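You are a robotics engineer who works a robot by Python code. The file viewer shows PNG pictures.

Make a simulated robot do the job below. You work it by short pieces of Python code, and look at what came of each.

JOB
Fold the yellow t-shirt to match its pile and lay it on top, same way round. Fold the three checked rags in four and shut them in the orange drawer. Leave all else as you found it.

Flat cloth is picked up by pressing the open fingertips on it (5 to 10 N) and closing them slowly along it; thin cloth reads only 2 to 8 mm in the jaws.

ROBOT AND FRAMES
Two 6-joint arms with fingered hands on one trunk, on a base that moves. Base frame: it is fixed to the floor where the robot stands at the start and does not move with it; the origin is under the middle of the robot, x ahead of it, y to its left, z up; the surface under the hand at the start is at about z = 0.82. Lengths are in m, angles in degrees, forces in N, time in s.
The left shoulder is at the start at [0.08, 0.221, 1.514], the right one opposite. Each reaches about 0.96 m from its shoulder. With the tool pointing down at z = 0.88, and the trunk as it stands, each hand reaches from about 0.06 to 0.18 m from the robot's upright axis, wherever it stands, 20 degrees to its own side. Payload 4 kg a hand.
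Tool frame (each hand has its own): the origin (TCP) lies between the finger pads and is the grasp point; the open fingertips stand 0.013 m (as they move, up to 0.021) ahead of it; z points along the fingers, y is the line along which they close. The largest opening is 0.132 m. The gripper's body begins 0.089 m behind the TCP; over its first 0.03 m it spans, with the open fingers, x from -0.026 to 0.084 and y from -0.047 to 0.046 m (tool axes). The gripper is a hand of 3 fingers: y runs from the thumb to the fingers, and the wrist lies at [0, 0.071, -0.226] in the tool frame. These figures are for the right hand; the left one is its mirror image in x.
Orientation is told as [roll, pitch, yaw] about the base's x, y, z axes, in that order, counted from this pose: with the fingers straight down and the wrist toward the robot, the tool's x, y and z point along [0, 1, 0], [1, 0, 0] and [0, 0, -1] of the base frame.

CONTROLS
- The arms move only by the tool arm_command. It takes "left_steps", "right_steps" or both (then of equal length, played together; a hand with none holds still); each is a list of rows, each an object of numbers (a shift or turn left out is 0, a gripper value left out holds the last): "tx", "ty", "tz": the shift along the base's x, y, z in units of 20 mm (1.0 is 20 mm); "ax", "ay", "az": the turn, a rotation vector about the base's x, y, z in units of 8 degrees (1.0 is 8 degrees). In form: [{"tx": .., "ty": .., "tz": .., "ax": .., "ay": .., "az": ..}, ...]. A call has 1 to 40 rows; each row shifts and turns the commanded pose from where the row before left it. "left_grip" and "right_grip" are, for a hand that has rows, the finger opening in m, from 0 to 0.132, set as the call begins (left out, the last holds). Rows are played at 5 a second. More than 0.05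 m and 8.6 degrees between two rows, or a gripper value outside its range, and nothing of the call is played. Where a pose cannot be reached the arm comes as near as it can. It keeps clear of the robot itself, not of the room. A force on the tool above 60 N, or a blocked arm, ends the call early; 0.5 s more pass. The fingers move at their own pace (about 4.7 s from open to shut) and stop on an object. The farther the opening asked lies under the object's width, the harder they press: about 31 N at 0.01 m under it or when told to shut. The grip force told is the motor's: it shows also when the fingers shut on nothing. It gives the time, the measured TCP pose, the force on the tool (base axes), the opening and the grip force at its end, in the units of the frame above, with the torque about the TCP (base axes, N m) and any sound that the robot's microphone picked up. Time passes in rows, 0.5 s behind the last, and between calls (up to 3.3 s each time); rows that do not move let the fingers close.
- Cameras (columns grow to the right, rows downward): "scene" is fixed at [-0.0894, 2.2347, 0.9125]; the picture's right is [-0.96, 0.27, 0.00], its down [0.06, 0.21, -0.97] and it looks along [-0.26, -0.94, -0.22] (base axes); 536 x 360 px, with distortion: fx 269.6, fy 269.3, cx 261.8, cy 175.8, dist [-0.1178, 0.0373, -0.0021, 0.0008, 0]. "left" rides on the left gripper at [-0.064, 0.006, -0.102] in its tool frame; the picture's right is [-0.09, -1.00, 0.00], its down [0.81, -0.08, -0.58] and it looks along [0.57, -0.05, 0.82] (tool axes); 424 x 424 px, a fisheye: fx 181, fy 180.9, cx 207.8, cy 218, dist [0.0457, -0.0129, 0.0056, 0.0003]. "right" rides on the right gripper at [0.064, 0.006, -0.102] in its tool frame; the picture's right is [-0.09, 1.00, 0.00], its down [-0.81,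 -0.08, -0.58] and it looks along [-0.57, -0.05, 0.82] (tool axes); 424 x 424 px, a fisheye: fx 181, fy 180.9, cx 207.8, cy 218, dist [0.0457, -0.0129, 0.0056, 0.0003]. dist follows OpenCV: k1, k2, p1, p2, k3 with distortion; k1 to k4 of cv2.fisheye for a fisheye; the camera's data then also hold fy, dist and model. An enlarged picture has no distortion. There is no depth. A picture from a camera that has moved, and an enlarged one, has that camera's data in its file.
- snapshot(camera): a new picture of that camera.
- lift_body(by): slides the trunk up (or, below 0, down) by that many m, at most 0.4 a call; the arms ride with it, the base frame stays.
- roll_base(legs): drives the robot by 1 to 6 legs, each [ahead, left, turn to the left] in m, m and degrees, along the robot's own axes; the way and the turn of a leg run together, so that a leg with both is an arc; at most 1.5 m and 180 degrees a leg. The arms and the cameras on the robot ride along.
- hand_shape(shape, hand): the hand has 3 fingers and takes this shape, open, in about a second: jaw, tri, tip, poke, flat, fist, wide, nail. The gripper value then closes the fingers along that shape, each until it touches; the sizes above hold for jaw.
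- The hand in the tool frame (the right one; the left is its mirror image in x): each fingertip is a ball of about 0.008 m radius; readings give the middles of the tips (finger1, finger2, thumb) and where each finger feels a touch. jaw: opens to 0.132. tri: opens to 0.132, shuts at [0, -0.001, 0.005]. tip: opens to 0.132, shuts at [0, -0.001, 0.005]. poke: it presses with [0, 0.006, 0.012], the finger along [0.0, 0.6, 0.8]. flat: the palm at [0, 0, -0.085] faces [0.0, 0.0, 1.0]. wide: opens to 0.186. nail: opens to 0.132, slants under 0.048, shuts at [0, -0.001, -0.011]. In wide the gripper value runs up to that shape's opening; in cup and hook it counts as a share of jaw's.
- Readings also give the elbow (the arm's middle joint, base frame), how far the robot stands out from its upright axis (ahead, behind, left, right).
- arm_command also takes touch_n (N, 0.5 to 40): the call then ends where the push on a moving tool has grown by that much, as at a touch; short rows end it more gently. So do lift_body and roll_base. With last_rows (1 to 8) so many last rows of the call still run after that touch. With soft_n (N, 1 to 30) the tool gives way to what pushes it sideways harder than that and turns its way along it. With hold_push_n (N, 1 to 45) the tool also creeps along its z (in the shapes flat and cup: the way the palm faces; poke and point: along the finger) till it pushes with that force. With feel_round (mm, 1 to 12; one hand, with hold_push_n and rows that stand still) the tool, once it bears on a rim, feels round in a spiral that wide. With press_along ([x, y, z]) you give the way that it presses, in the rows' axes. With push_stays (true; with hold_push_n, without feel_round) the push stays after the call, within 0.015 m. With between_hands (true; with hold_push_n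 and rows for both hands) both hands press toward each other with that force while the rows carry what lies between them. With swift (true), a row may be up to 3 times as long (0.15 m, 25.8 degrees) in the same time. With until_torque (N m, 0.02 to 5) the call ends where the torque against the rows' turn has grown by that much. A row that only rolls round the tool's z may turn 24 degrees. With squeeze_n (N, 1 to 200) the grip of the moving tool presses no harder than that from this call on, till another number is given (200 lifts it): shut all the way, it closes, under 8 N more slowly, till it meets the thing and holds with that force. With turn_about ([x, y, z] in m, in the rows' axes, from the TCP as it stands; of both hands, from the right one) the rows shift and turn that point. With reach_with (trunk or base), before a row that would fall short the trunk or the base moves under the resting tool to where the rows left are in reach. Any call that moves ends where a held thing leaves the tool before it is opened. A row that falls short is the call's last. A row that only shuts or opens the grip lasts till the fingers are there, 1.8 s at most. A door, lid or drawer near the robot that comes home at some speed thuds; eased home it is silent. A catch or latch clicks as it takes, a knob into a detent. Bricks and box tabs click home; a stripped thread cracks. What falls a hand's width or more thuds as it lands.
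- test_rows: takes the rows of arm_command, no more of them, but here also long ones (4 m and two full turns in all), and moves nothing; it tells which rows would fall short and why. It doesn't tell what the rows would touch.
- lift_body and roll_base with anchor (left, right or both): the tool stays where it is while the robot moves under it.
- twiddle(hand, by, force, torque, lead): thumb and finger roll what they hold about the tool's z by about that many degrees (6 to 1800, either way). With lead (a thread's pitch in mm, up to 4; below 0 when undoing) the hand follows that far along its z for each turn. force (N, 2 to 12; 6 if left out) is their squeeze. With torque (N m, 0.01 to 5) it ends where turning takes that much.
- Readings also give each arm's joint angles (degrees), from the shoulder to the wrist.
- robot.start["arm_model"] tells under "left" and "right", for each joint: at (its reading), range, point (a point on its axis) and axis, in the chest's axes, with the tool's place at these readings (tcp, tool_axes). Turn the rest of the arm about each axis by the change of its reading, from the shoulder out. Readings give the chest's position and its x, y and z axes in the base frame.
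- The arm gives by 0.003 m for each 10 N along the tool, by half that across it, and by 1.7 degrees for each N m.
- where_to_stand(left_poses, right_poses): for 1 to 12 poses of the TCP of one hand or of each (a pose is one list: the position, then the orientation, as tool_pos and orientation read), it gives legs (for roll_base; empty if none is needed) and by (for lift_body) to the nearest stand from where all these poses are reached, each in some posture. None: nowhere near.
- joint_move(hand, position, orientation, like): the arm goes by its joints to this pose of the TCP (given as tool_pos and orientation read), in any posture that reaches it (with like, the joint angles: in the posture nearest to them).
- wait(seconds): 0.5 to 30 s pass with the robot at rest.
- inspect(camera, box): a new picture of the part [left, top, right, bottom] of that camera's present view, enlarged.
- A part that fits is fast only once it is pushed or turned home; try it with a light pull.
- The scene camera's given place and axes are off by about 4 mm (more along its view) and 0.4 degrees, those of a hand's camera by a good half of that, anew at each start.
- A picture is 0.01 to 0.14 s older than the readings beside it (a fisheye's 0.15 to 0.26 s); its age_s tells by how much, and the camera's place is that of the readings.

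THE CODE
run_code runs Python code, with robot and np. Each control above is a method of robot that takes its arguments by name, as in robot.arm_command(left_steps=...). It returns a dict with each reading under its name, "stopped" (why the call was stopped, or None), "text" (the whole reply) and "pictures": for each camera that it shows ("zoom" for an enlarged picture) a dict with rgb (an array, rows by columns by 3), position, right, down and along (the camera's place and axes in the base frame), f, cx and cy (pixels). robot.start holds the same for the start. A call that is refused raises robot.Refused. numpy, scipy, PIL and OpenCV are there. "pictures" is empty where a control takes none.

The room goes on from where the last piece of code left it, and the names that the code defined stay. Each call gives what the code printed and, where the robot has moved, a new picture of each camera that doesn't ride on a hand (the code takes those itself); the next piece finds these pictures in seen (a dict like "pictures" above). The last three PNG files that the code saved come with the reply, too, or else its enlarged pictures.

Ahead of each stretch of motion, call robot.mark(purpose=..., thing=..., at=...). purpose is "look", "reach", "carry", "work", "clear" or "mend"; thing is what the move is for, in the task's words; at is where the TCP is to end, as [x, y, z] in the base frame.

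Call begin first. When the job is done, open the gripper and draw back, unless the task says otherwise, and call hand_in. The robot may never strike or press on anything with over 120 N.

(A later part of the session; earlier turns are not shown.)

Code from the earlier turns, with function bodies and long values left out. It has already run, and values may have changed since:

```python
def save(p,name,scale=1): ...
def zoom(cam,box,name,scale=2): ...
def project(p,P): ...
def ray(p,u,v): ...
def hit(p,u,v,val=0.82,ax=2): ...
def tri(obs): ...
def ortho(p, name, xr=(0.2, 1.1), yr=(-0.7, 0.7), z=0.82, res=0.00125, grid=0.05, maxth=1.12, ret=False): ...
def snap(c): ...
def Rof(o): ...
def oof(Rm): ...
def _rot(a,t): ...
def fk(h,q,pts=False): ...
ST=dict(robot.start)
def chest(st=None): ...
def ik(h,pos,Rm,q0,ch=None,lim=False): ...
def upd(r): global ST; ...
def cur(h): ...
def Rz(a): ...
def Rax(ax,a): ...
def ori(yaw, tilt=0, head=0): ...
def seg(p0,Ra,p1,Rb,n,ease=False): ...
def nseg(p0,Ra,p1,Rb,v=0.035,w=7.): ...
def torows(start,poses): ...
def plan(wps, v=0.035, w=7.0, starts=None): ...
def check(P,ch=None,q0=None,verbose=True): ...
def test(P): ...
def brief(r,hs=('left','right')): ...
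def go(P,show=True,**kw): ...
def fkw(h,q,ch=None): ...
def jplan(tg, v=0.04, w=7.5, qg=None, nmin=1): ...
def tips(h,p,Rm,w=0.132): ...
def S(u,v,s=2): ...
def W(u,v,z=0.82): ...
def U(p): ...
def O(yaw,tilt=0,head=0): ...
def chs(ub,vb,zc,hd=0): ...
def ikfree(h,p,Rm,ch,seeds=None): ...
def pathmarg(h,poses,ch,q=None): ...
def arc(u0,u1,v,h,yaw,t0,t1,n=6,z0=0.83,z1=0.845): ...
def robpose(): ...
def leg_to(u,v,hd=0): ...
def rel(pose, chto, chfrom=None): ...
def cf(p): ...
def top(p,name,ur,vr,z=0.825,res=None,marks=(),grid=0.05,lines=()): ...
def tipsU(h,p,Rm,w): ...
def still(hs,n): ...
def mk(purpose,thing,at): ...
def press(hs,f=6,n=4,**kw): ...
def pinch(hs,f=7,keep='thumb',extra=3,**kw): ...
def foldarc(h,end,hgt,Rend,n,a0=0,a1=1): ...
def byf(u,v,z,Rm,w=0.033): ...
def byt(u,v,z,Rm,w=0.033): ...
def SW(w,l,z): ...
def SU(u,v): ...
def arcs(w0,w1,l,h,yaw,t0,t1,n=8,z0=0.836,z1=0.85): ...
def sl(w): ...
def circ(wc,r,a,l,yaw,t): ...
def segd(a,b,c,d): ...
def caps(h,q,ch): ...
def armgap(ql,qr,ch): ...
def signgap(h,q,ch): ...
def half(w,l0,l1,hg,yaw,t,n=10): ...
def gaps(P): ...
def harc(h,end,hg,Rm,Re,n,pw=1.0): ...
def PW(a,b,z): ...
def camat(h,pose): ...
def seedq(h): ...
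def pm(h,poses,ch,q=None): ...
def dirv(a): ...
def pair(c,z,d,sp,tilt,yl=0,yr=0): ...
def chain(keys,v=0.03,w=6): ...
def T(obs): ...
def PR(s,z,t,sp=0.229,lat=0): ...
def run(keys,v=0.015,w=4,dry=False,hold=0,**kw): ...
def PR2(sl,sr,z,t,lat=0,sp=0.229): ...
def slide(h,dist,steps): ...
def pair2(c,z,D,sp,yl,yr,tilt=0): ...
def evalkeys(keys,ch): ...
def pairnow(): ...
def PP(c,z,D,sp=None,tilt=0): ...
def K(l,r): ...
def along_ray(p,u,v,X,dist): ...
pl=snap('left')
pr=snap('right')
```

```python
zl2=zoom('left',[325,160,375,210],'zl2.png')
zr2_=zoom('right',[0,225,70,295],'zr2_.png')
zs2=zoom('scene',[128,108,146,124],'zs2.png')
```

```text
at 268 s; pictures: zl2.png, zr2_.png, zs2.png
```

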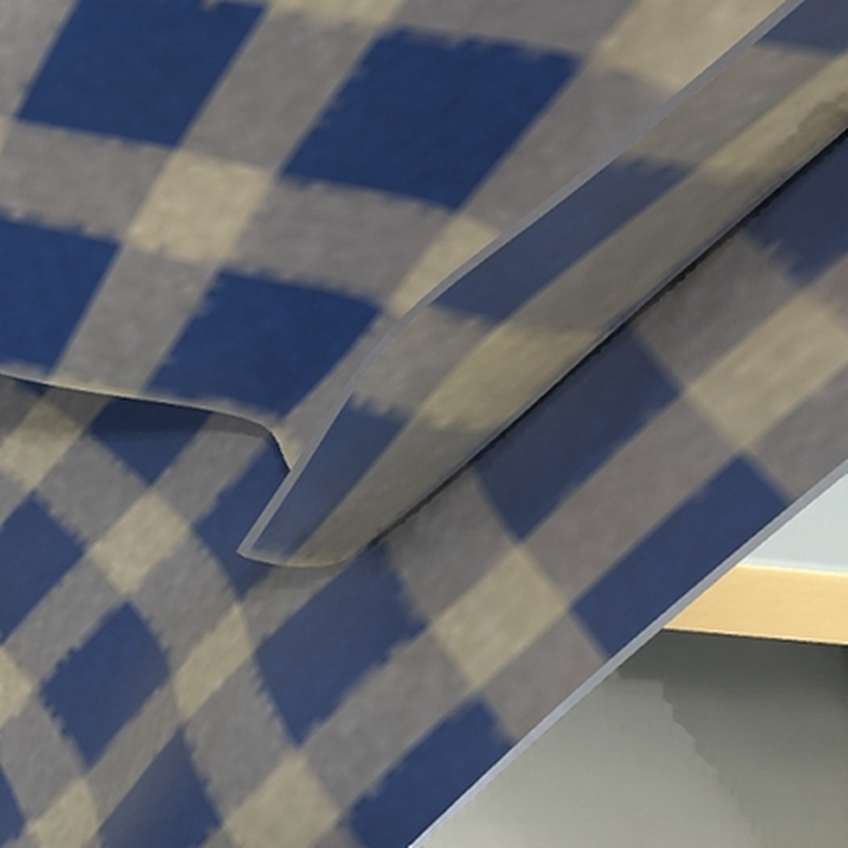

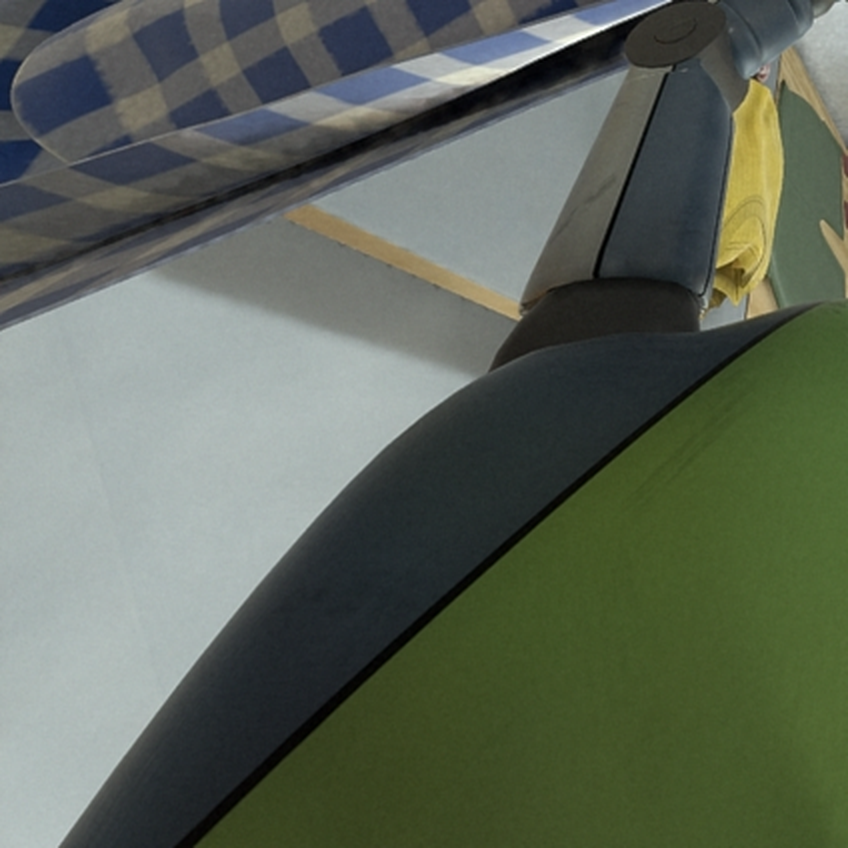

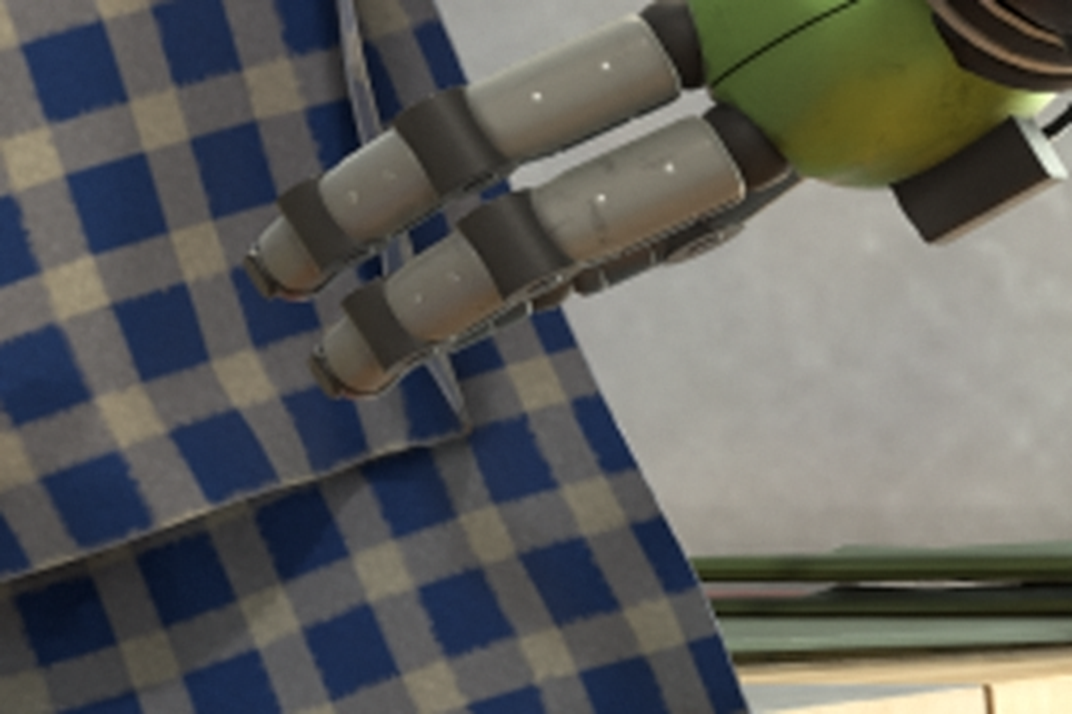

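```python
print('A scene',T([(zl2,238,551),(zs2,468,430)]))
L=[(238,551),(352,395),(425,305),(615,160),(755,42)]
Rr=[(15,180),(135,143),(195,127),(265,103),(315,88)]
for a in L:
    print(a,[ (T([(zl2,*a),(zr2_,*b)])[0].round(3).tolist(),float(T([(zl2,*a),(zr2_,*b)])[1][0])) for b in Rr])
# scene calibration by left fingertips
p,Rm=cur('left')
for t in tips('left',p,Rm,ST['left_width']): print(project(zs2,t)[0]*2)
print(U(zl2['position']),U(zr2_['position']))
```

```text
A scene (array([0.201, 0.334, 0.898]), array([0.006, 0.006]))
(238, 551) [([0.221, 0.331, 0.895], 0.0106), ([0.236, 0.32, 0.887], 0.0165), ([0.244, 0.313, 0.882], 0.02), ([0.256, 0.304, 0.877], 0.026), ([0.265, 0.298, 0.875], 0.031)]
(352, 395) [([0.219, 0.337, 0.918], 0.005), ([0.233, 0.327, 0.911], 0.01), ([0.242, 0.319, 0.906], 0.0128), ([0.254, 0.311, 0.901], 0.018), ([0.264, 0.303, 0.898], 0.0221)]
(425, 305) [([0.217, 0.341, 0.931], 0.0025), ([0.231, 0.33, 0.924], 0.007), ([0.239, 0.323, 0.92], 0.0096), ([0.251, 0.315, 0.915], 0.0143), ([0.261, 0.307, 0.911], 0.0181)]
(615, 160) [([0.212, 0.345, 0.951], 0.0008), ([0.224, 0.336, 0.946], 0.0048), ([0.232, 0.33, 0.943], 0.007), ([0.242, 0.322, 0.94], 0.0111), ([0.251, 0.315, 0.937], 0.0143)]
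(755, 42) [([0.209, 0.348, 0.964], 0.0006), ([0.22, 0.339, 0.96], 0.003), ([0.227, 0.334, 0.958], 0.0051), ([0.237, 0.326, 0.955], 0.0087), ([0.246, 0.32, 0.952], 0.0117)]
[319.105 332.96 ]
[251.633 228.425]
[396.593 280.648]
[0.089 0.506 1.034] [0.146 0.381 1.158]
at 268 s; pictures: none, as the robot has not moved
```

```python
A,e=T([(zl2,238,551),(zs2,442,394)]);print(A,e)
for px in [(238,551),(352,395),(425,305),(615,160),(755,42)]:
    print(px,[U(hit(zl2,*S(*px),z,2)) .round(3) for z in ([0.905] if px[0]==238 else [])], [hit(cf(zl2),*S(*px),v,1).round(3) for v in (0.34,0.348)])
print('hinge',along_ray(zl2,345,562,W(*A),0.026))
print('bottom edge',T([(zl2,270,428),(zs2,385-26,452-36)]), T([(zl2,150,396),(zs2,320-26,478-36)]))
print('D flap edge',T([(zl2,600,660),(zs2,600-26,400-36)]))
```

```text
[0.199 0.342 0.905] [0.002 0.002]
(238, 551) [array([0.201, 0.342, 0.905])] [array([0.203, 0.34 , 0.903]), array([0.197, 0.348, 0.91 ])]
(352, 395) [] [array([0.211, 0.34 , 0.921]), array([0.205, 0.348, 0.926])]
(425, 305) [] [array([0.215, 0.34 , 0.931]), array([0.209, 0.348, 0.936])]
(615, 160) [] [array([0.215, 0.34 , 0.949]), array([0.209, 0.348, 0.953])]
(755, 42) [] [array([0.216, 0.34 , 0.96 ]), array([0.21 , 0.348, 0.964])]
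hinge (array([0.185, 0.354, 0.923]), array([0.208, 0.319, 0.898]))
bottom edge (array([0.225, 0.323, 0.9  ]), array([0.001, 0.001])) (array([0.237, 0.33 , 0.893]), array([0., 0.]))
D flap edge (array([0.181, 0.313, 0.912]), array([0.004, 0.004]))
at 268 s; pictures: none, as the robot has not moved
```

```python
RA=O(90-68,72,-68)
pA=W(0.208,0.337,0.918)
mk('mend','blue checked rag',pA)
r=run([{'left':(pA-RA[:,2]*0.085,O(90-50,70,-50))},{'left':(pA-RA[:,2]*0.035,RA)}],v=0.02,w=7,left_grip=0.032)
pl=snap('left');save(pl,'l.png',2);zl3=zoom('left',[150,110,270,230],'zl3.png')
```

```text
left n 11 min margin 1 at 10 end q [   5.    2.    0.   86.   74. -113.    4.] elbow end [-0.049  0.582  1.047] elbow zmin 1.04
arm gap min 0.105 at 8, sign gap min 0.353
t 271.0 stopped: None
  left [0.261, 0.324, 0.9286] [-71.9, 0.1, 10.9] F [0.4, 0.0, 2.0] w 0.0321 g 0.1 q [4.8, 0.9, 0.0, 87.6, 74.3, -113.4, 4.1]
at 271 s; pictures: scene, l.png, zl3.png
```

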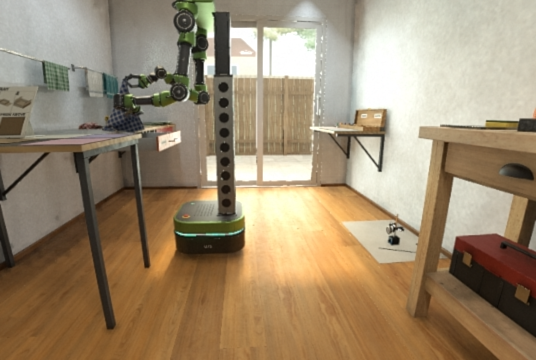

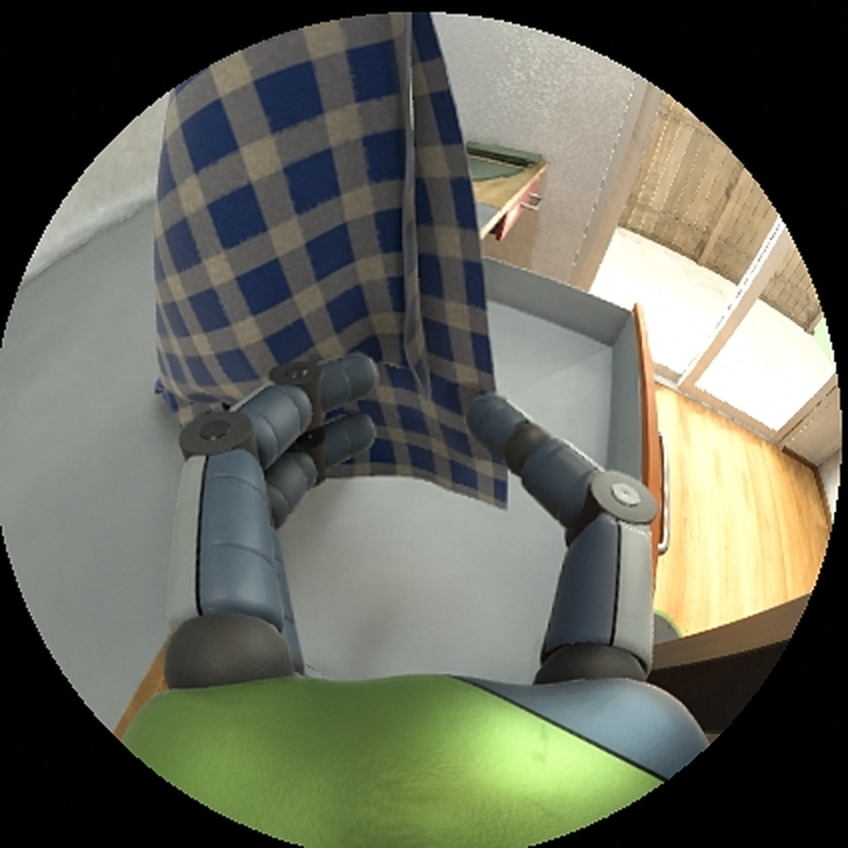

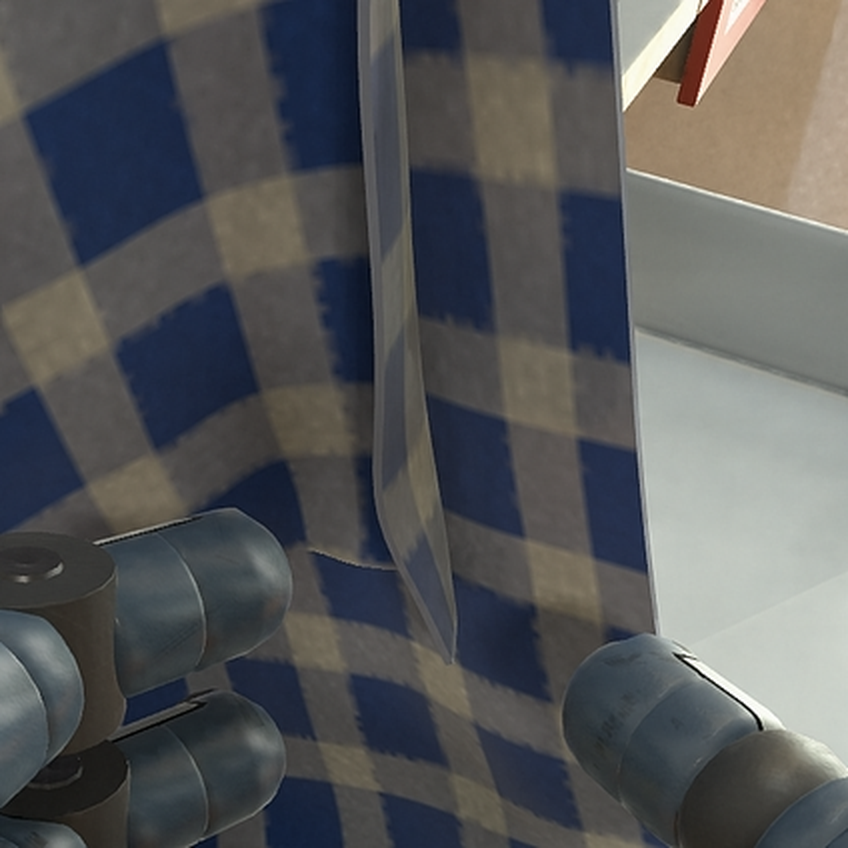

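```python
A,e=T([(zl2,238,551),(zl3,451,663)]);print(A,e)
A1,e=T([(zl2,352,395),(zl3,404,568)]);print(A1,e)
A2,e=T([(zl2,425,305),(zl3,380,495)]);print(A2,e)
print('bottom',T([(zl2,270,428),(zl3,375,568)]))
for X in (A,A1,A2): print(RA.T@(W(*X)-pA))
```

```text
[0.198 0.344 0.909] [0.003 0.003]
[0.204 0.347 0.927] [0.001 0.001]
[0.209 0.346 0.936] [0.001 0.001]
bottom (array([0.213, 0.338, 0.914]), array([0.003, 0.003]))
[ 0.012 -0.007 -0.007]
[-0.006  0.001 -0.013]
[-0.015  0.004 -0.014]
at 271 s; pictures: none, as the robot has not moved
```

```python
RA=O(90-63,72,-63)
pA=W(0.206,0.340,0.921)
r=run([{'left':(pA,RA)}],v=0.01,w=4)
pl=snap('left');save(pl,'l.png',2);zl3=zoom('left',[150,130,270,250],'zl3.png')
```

```text
left n 4 min margin 3 at 0 end q [   1.   -0.    0.   87.   75. -104.    5.] elbow end [-0.059  0.58   1.046] elbow zmin 1.05
arm gap min 0.091 at 3, sign gap min 0.357
t 272.6 stopped: None
  left [0.267, 0.295, 0.9208] [-72.0, -0.1, 16.4] F [0.1, 0.2, 1.6] w 0.0321 g 0.0 q [0.4, -0.7, 0.0, 88.1, 75.1, -103.6, 5.5]
at 273 s; pictures: scene, l.png, zl3.png
```

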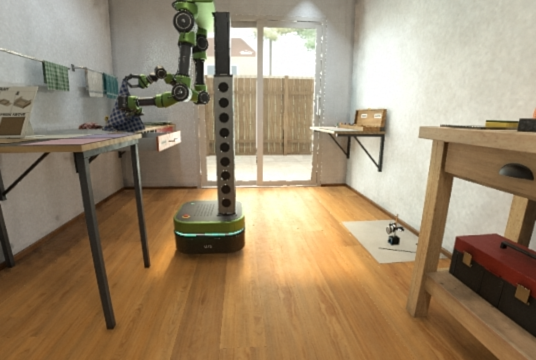

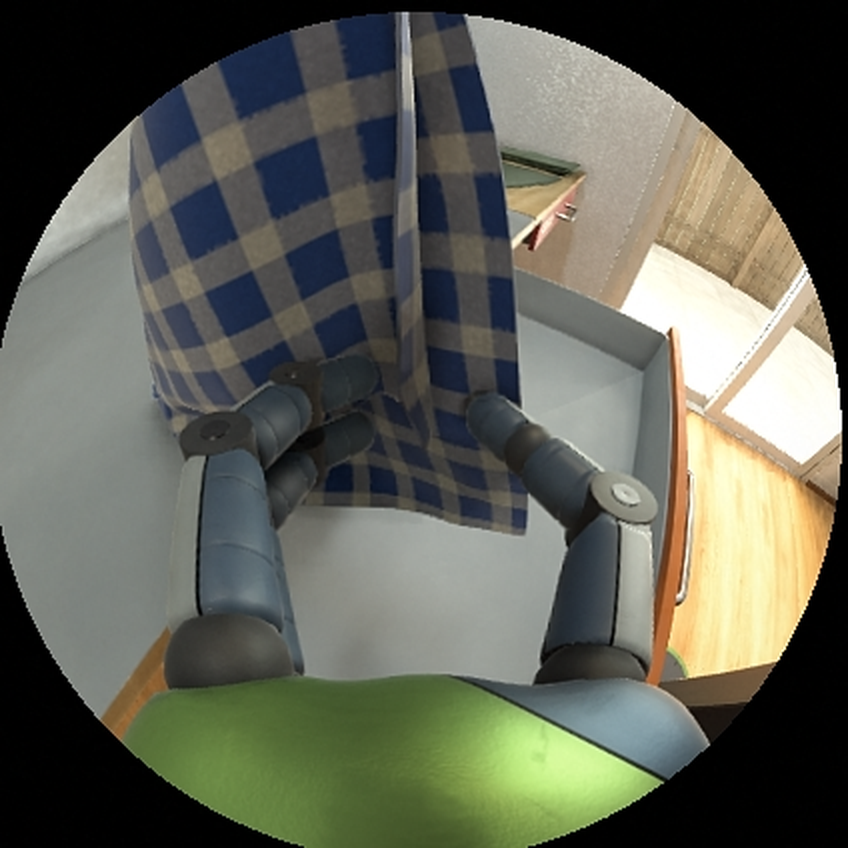

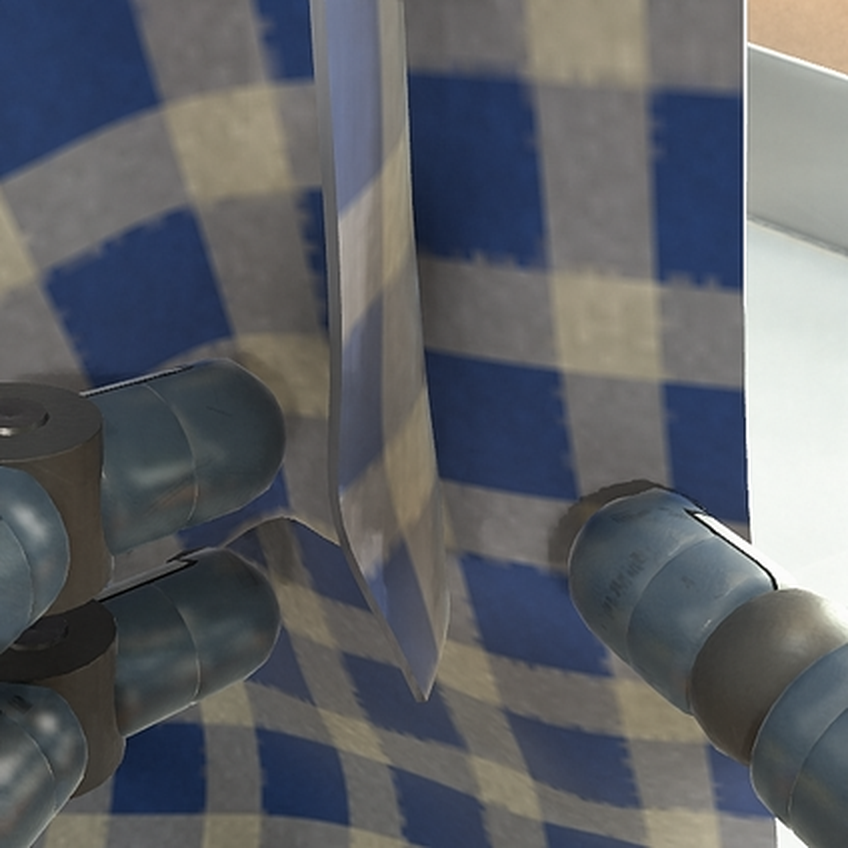

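```python
r=upd(robot.arm_command(**still(['left'],8),left_grip=0.0));brief(r,['left'])
mk('mend','blue checked rag',W(0.31,0.485,1.21))
keys=[K(((0.215,0.42,0.96),O(25,78,-40)),((0.26,0.30,1.15),O(-7,96))),
      K(((0.25,0.48,1.07),O(12,90,-18)),((0.28,0.28,1.18),O(-3,98))),
      pair((0.31,0.365),1.21,0,0.234,100)]
r=run(keys,v=0.022,w=6,hold=3)
pl=snap('left');pr=snap('right');save(pl,'l.png',2);save(pr,'r.png',2)
zs=zoom('scene',[70,45,200,150],'zs.png')
```

```text
t 276.6 stopped: None
  left [0.2669, 0.295, 0.921] [-72.0, -0.1, 16.3] F [0.1, 0.2, 2.0] w 0.0 g 30.9 q [0.4, -0.7, 0.0, 88.1, 75.2, -103.6, 5.5]
  | left_mean force: [-0.01, 0.11, 1.8]
  | right_mean force: [1.79, -1.06, 1.17]
left n 22 min margin 11 at 15 end q [-15.  -4.   0. 135. -14. -72.  12.] elbow end [-0.089  0.583  1.044] elbow zmin 1.04
right n 22 min margin 14 at 10 end q [-25.  -2.   0. 133. -22. -75.  19.] elbow end [-0.153  0.16   1.045] elbow zmin 1.04
arm gap min 0.054 at 18, sign gap min 0.334
t 281.2 stopped: None
  left [0.3956, 0.4159, 1.2101] [179.6, -80.0, 169.4] F [0.1, -0.5, 1.2] w 0.0 g 30.4 q [-15.5, -4.8, 0.0, 136.2, -13.9, -72.7, 11.9]
  right [0.3506, 0.1854, 1.2105] [-179.7, -80.1, 168.8] F [1.6, -1.4, 1.6] w 0.0 g 31.1 q [-25.1, -2.2, 0.0, 133.5, -22.5, -75.1, 19.3]
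  | left_mean force: [0.1, -0.25, 1.35]
  | right_mean force: [1.67, -1.22, 1.31]
at 283 s; pictures: scene, l.png, r.png, zs.png
```

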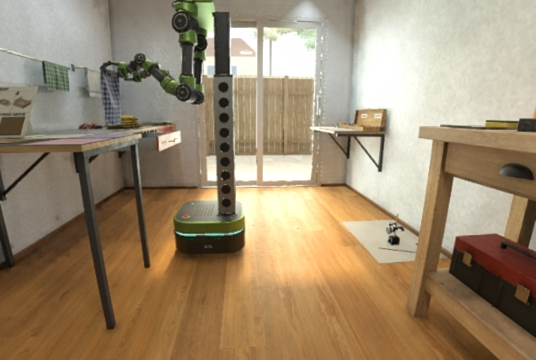

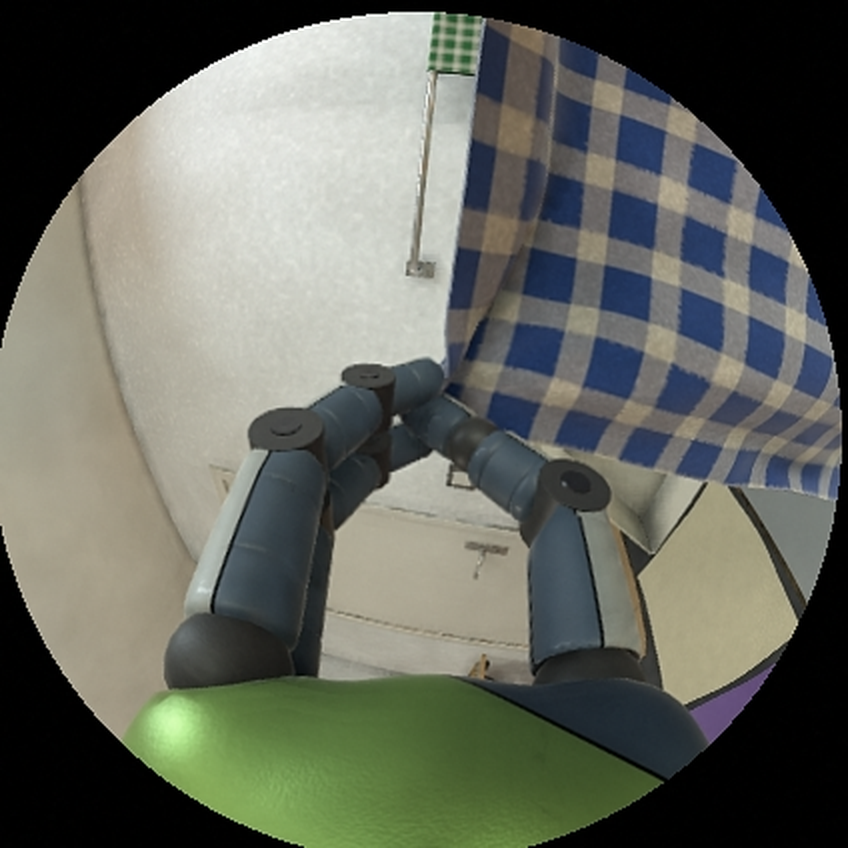

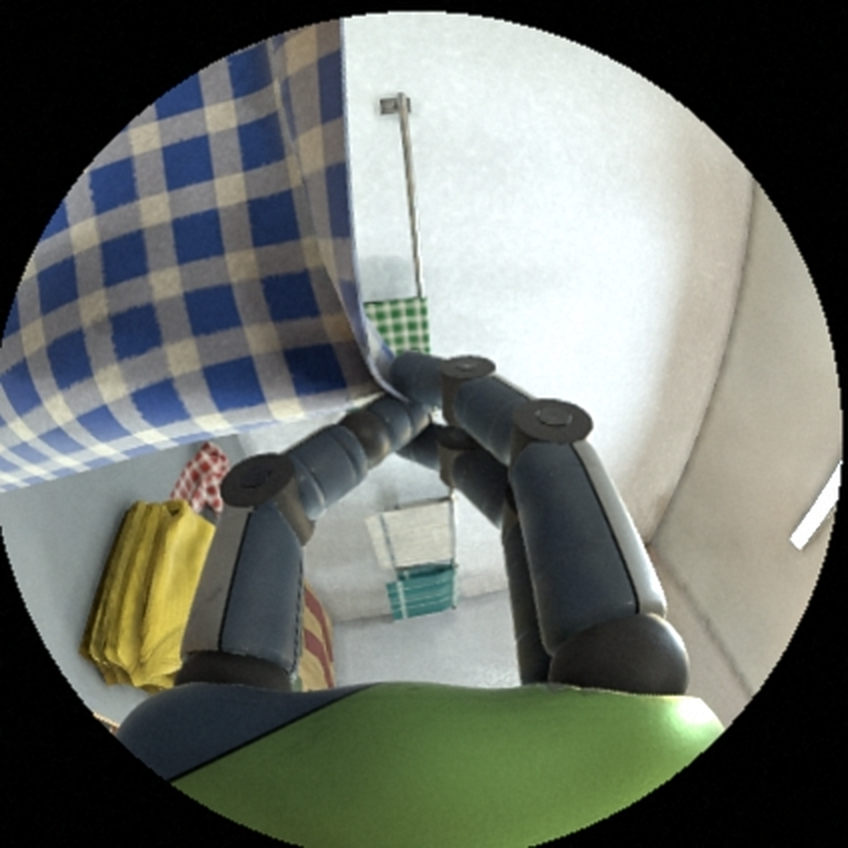

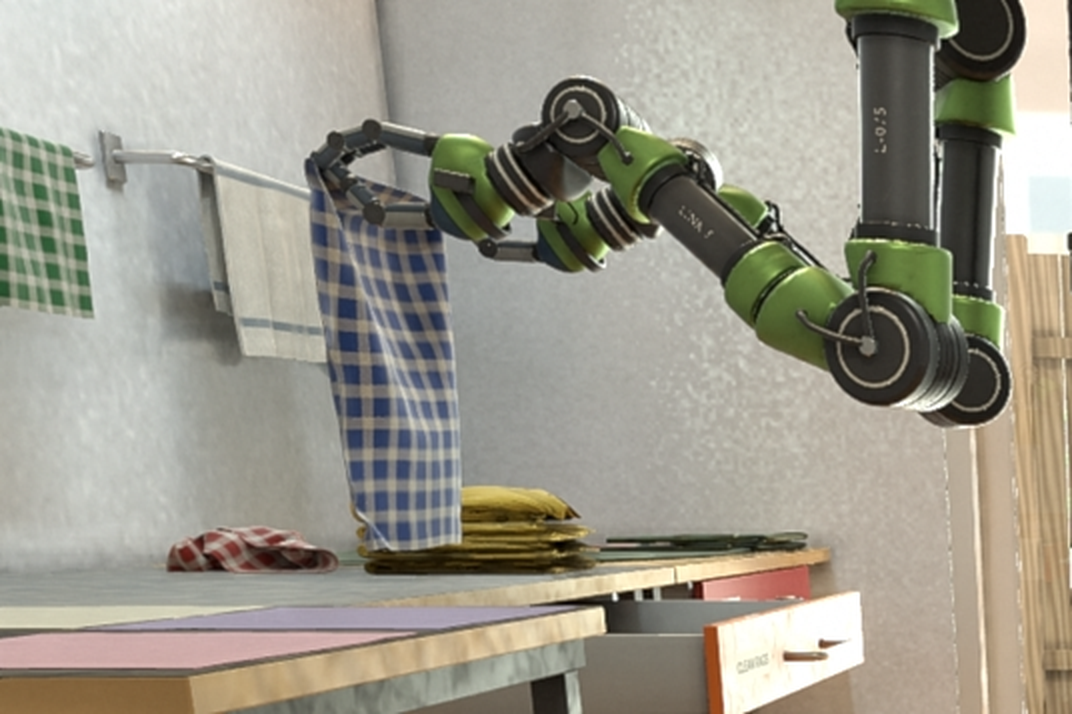

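```python
zs2=zoom('scene',[100,95,140,125],'zs2.png')
for h in('left','right'):
    p,Rm=cur(h);print(h,project(zs,p)[0]*2)
print(hit(cf(zs),*S(365,548),0.49,1),hit(cf(zs),*S(461,545),0.23,1),hit(cf(zs),*S(311,160),0.49,1))
print([ (u,project(zs,W(u,0.49,0.8205))[0]*2) for u in (0.287,0.33)])
```

```text
left [323.035 154.423]
right [443.387 198.192]
[0.315 0.49  0.862] [0.341 0.23  0.857] [0.318 0.49  1.205]
[(0.287, array([401.33 , 591.398])), (0.33, array([354.222, 591.601]))]
at 284 s; pictures: zs2.png
```

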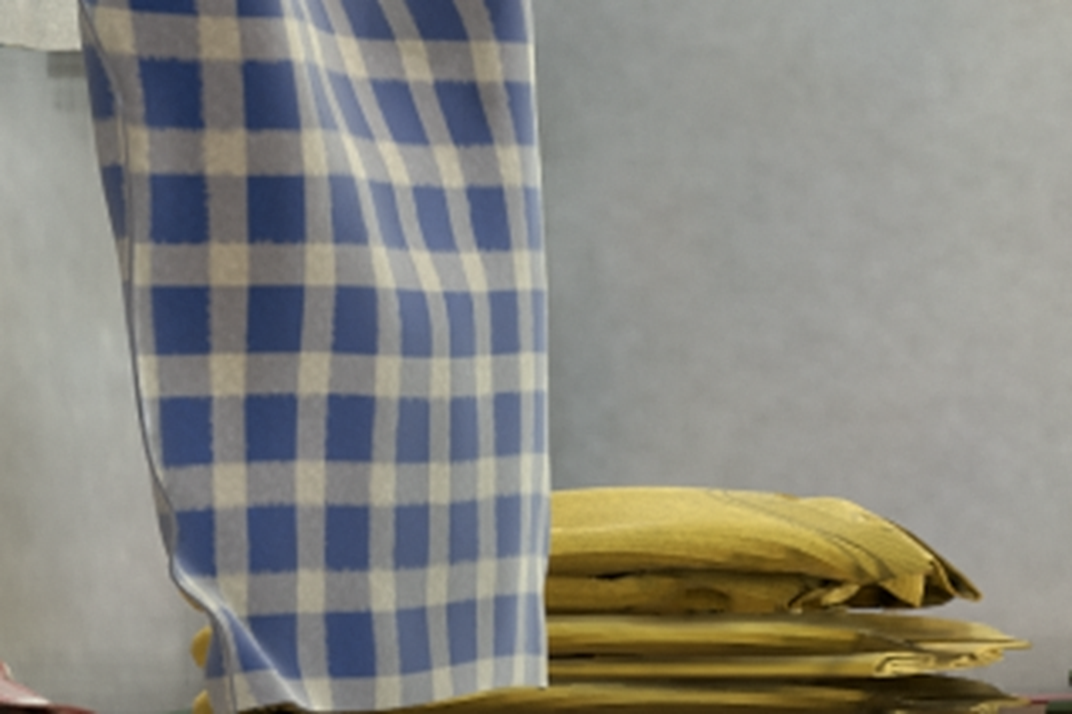

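```python
vc=0.365;sp=0.236
mk('work','blue checked rag',W(0.535,vc+sp/2,1.0))
keys=[pair((0.322,vc),1.185,0,sp,100),pair((0.348,vc),1.163,0,sp,96),pair((0.535,vc),1.0,0,sp,65)]
r=run(keys,v=0.018,w=4)
pl=snap('left');pr=snap('right');save(pl,'l.png',2);save(pr,'r.png',2)
zs=zoom('scene',[70,85,160,150],'zs.png')
```

```text
left n 18 min margin 13 at 0 end q [ -8.  32.   0.  71.  -3. -78.   8.] elbow end [0.121 0.514 1.122] elbow zmin 1.04
right n 18 min margin 16 at 0 end q [-13.  33.   0.  68.  -6. -77.  13.] elbow end [0.058 0.162 1.129] elbow zmin 1.04
arm gap min 0.056 at 0, sign gap min 0.182
t 288.2 stopped: None
  left [0.6166, 0.373, 1.0003] [-0.3, -65.1, -10.7] F [-0.8, 0.1, 0.8] w 0.0 g 31.0 q [-7.9, 30.7, 0.0, 73.0, -3.3, -78.7, 7.7]
  right [0.5723, 0.1412, 0.9998] [-0.2, -65.2, -10.8] F [0.3, -0.6, 1.2] w 0.0 g 30.9 q [-12.9, 32.2, 0.0, 70.3, -5.7, -77.8, 13.0]
at 289 s; pictures: scene, l.png, r.png, zs.png
```

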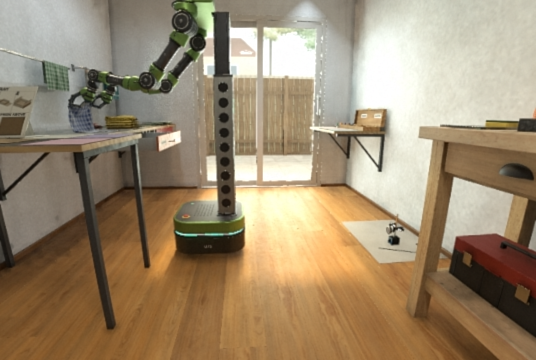

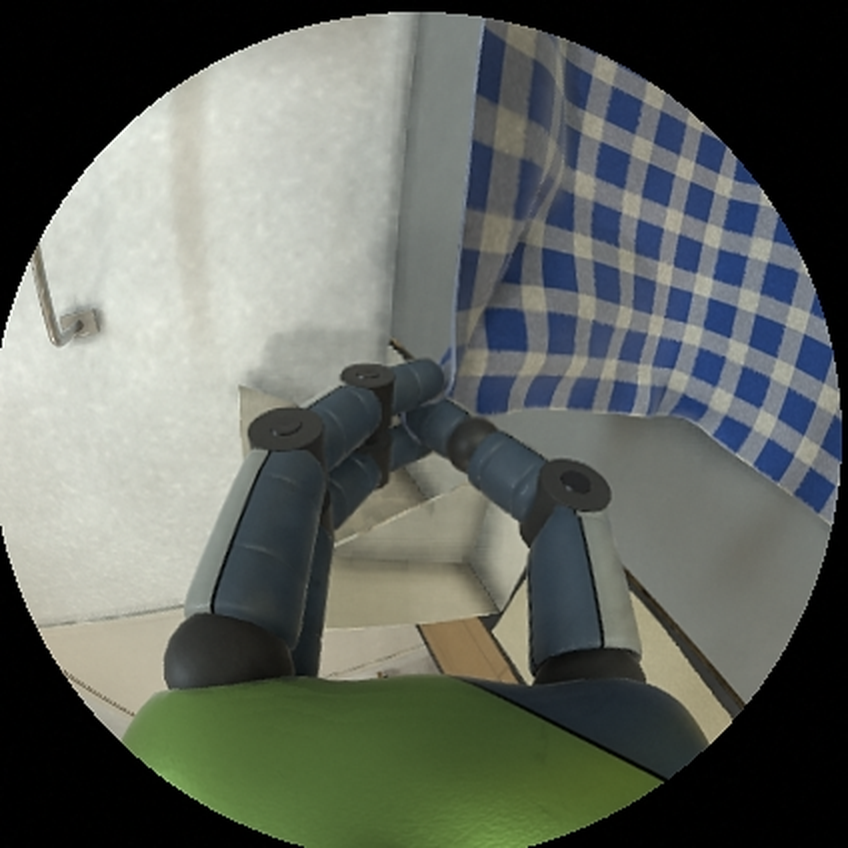

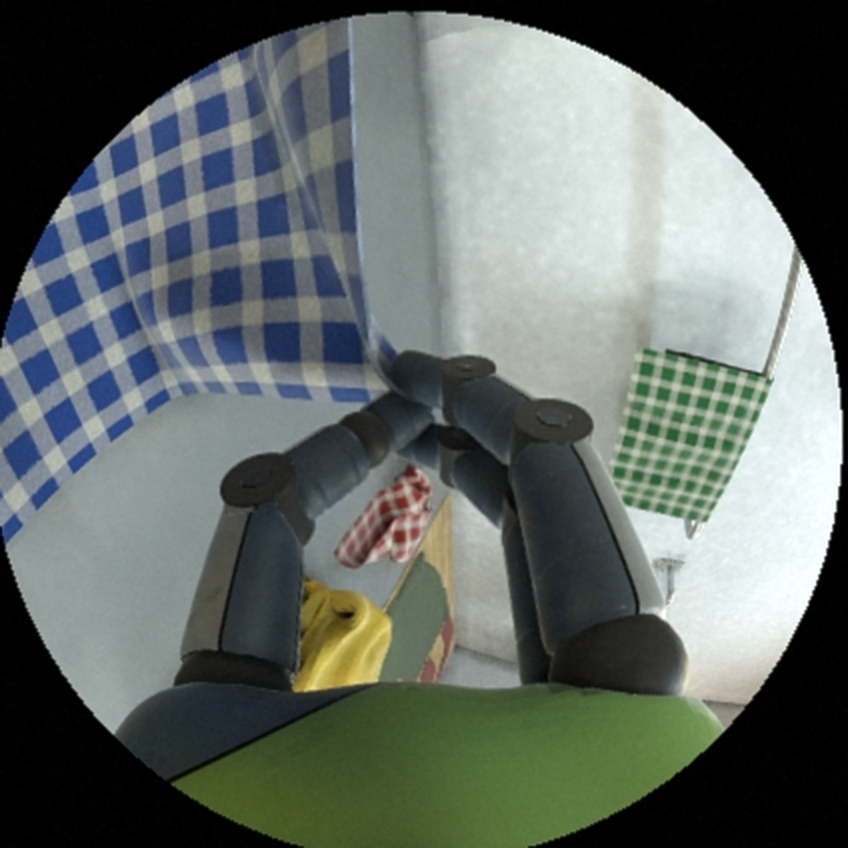

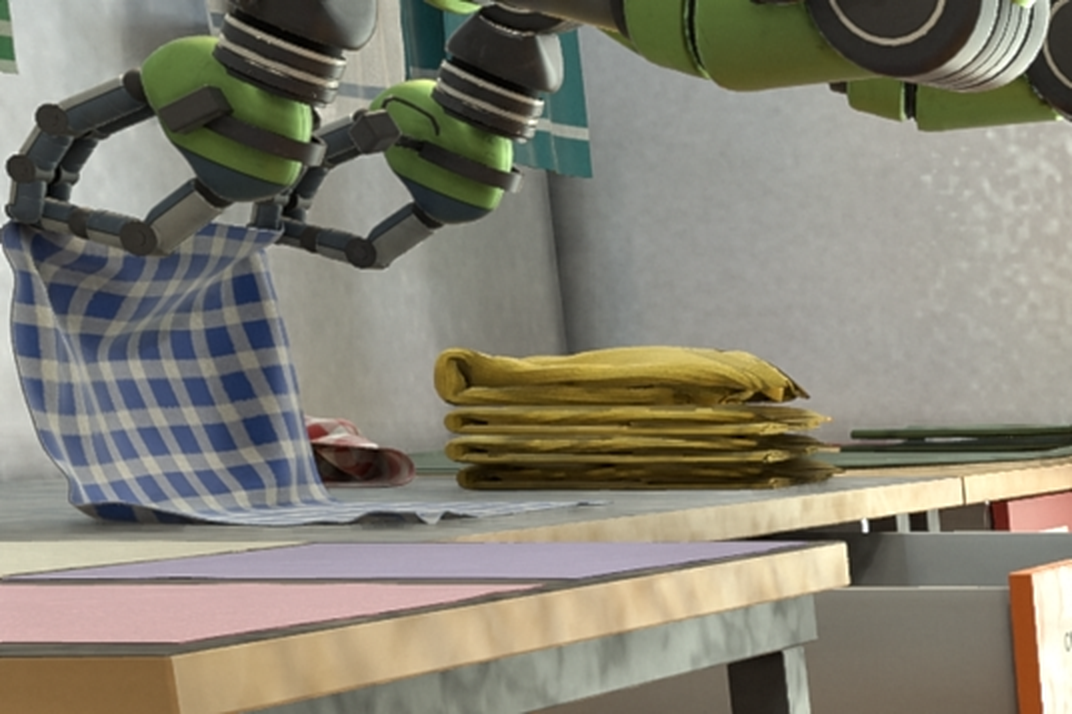

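```python
print(hit(cf(zs),*S(612,503),0.23,1),hit(cf(zs),*S(335,524),0.5,1))
print([hit(cf(pl),*S(*x),0.823) for x in[(830,520),(680,415)]],[hit(cf(pr),*S(*x),0.823) for x in[(8,540),(175,395)]])
mk('work','blue checked rag',W(0.40,vc+sp/2,0.895))
keys=[pair((0.528,vc),0.98,0,sp,61),pair((0.455,vc),0.928,0,sp,54),pair((0.405,vc),0.90,0,sp,48)]
r=run(keys,v=0.015,w=4)
pl=snap('left');pr=snap('right');save(pl,'l.png',2);save(pr,'r.png',2)
zs=zoom('scene',[70,95,150,150],'zs.png')
```

```text
[0.347 0.23  0.816] [0.384 0.5   0.818]
[array([0.408, 0.495, 0.823]), array([0.518, 0.501, 0.823])] [array([0.404, 0.223, 0.823]), array([0.539, 0.23 , 0.823])]
left n 12 min margin 21 at 11 end q [ -9.  18.   0.  83.  -1. -93.   9.] elbow end [0.048 0.536 1.076] elbow zmin 1.08
right n 12 min margin 22 at 11 end q [-15.  20.   0.  81.  -2. -93.  15.] elbow end [-0.016  0.164  1.08 ] elbow zmin 1.08
arm gap min 0.056 at 1, sign gap min 0.184
t 291.5 stopped: None
  left [0.4898, 0.3978, 0.8993] [0.1, -47.9, -10.9] F [-0.4, -0.2, 0.5] w 0.0 g 31.1 q [-9.1, 17.7, 0.0, 83.7, -1.3, -93.4, 8.8]
  right [0.4447, 0.1664, 0.8998] [0.4, -48.1, -11.4] F [0.8, -0.4, 0.9] w 0.0 g 31.1 q [-14.8, 19.1, 0.0, 81.6, -1.8, -92.7, 14.8]
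at 292 s; pictures: scene, l.png, r.png, zs.png
```

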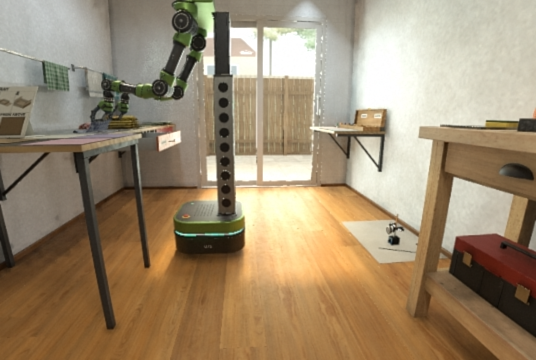

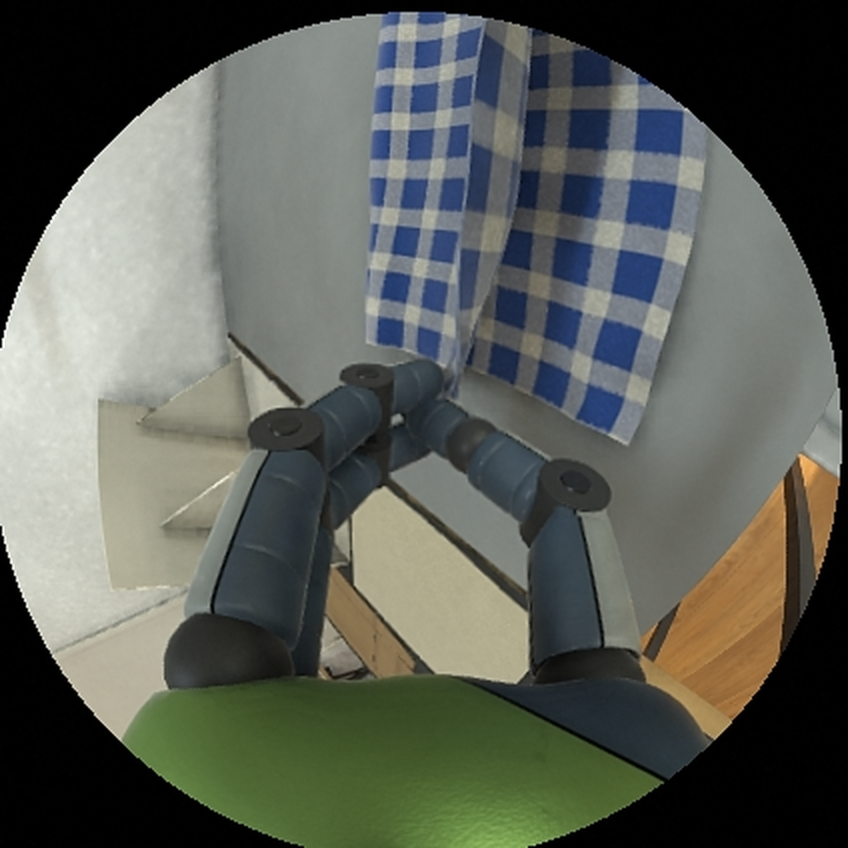

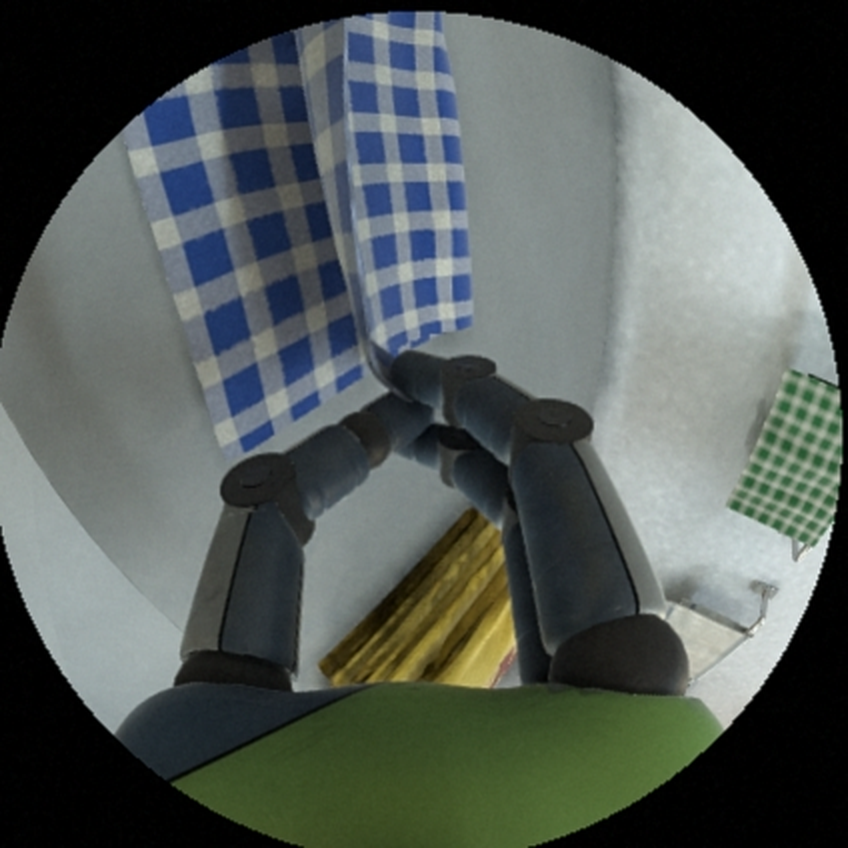

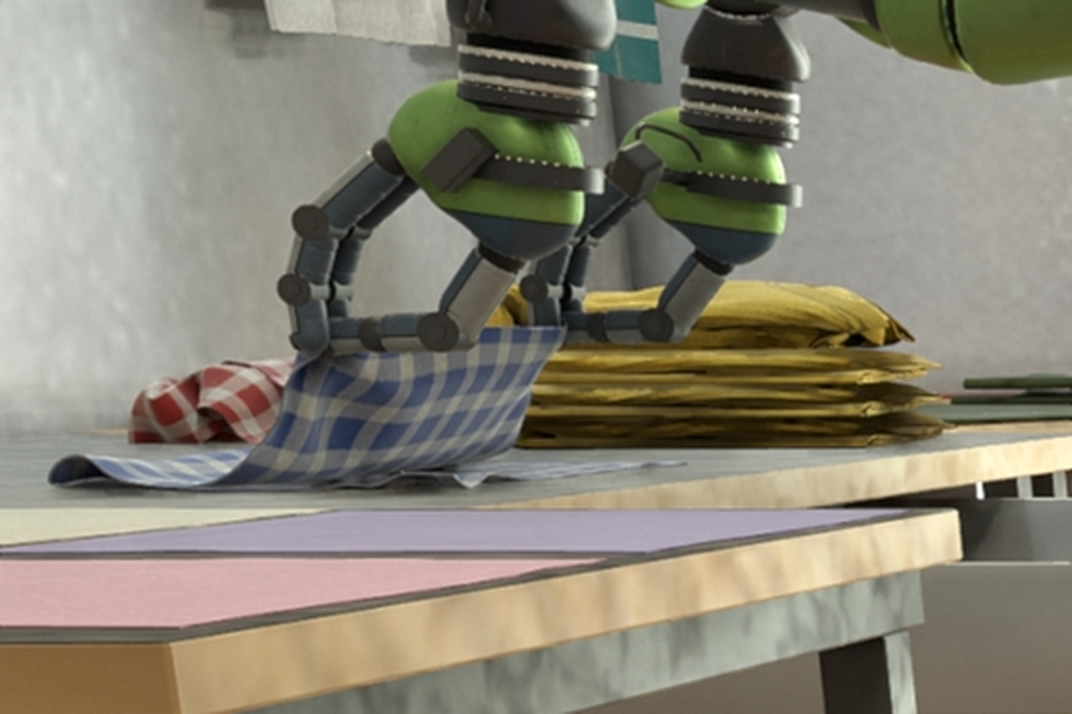

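```python
print('L corner',hit(cf(pl),*S(627,445),0.824),'edge',hit(cf(pl),*S(670,310),0.824),hit(cf(pl),*S(706,130),0.824),'side',hit(cf(pl),*S(468,368),0.824),'fold',hit(cf(pl),*S(366,342),0.832),hit(cf(pl),*S(380,15),0.832))
print('R corner',hit(cf(pr),*S(228,460),0.824),'edge',hit(cf(pr),*S(175,300),0.824),hit(cf(pr),*S(127,148),0.824),'side',hit(cf(pr),*S(365,378),0.824),'fold',hit(cf(pr),*S(472,325),0.832),hit(cf(pr),*S(443,15),0.832))
top(pl,'tl.png',(0.28,0.62),(0.3,0.6),z=0.824);top(pr,'tr.png',(0.28,0.62),(0.14,0.44),z=0.824)
```

```text
L corner [0.351 0.494 0.824] edge [0.355 0.435 0.824] [0.358 0.366 0.824] side [0.444 0.497 0.824] fold [0.528 0.509 0.832] [0.539 0.286 0.832]
R corner [0.357 0.224 0.824] edge [0.361 0.297 0.824] [0.357 0.357 0.824] side [0.442 0.226 0.824] fold [0.535 0.23  0.832] [0.531 0.44  0.832]
at 292 s; pictures: tl.png, tr.png
```

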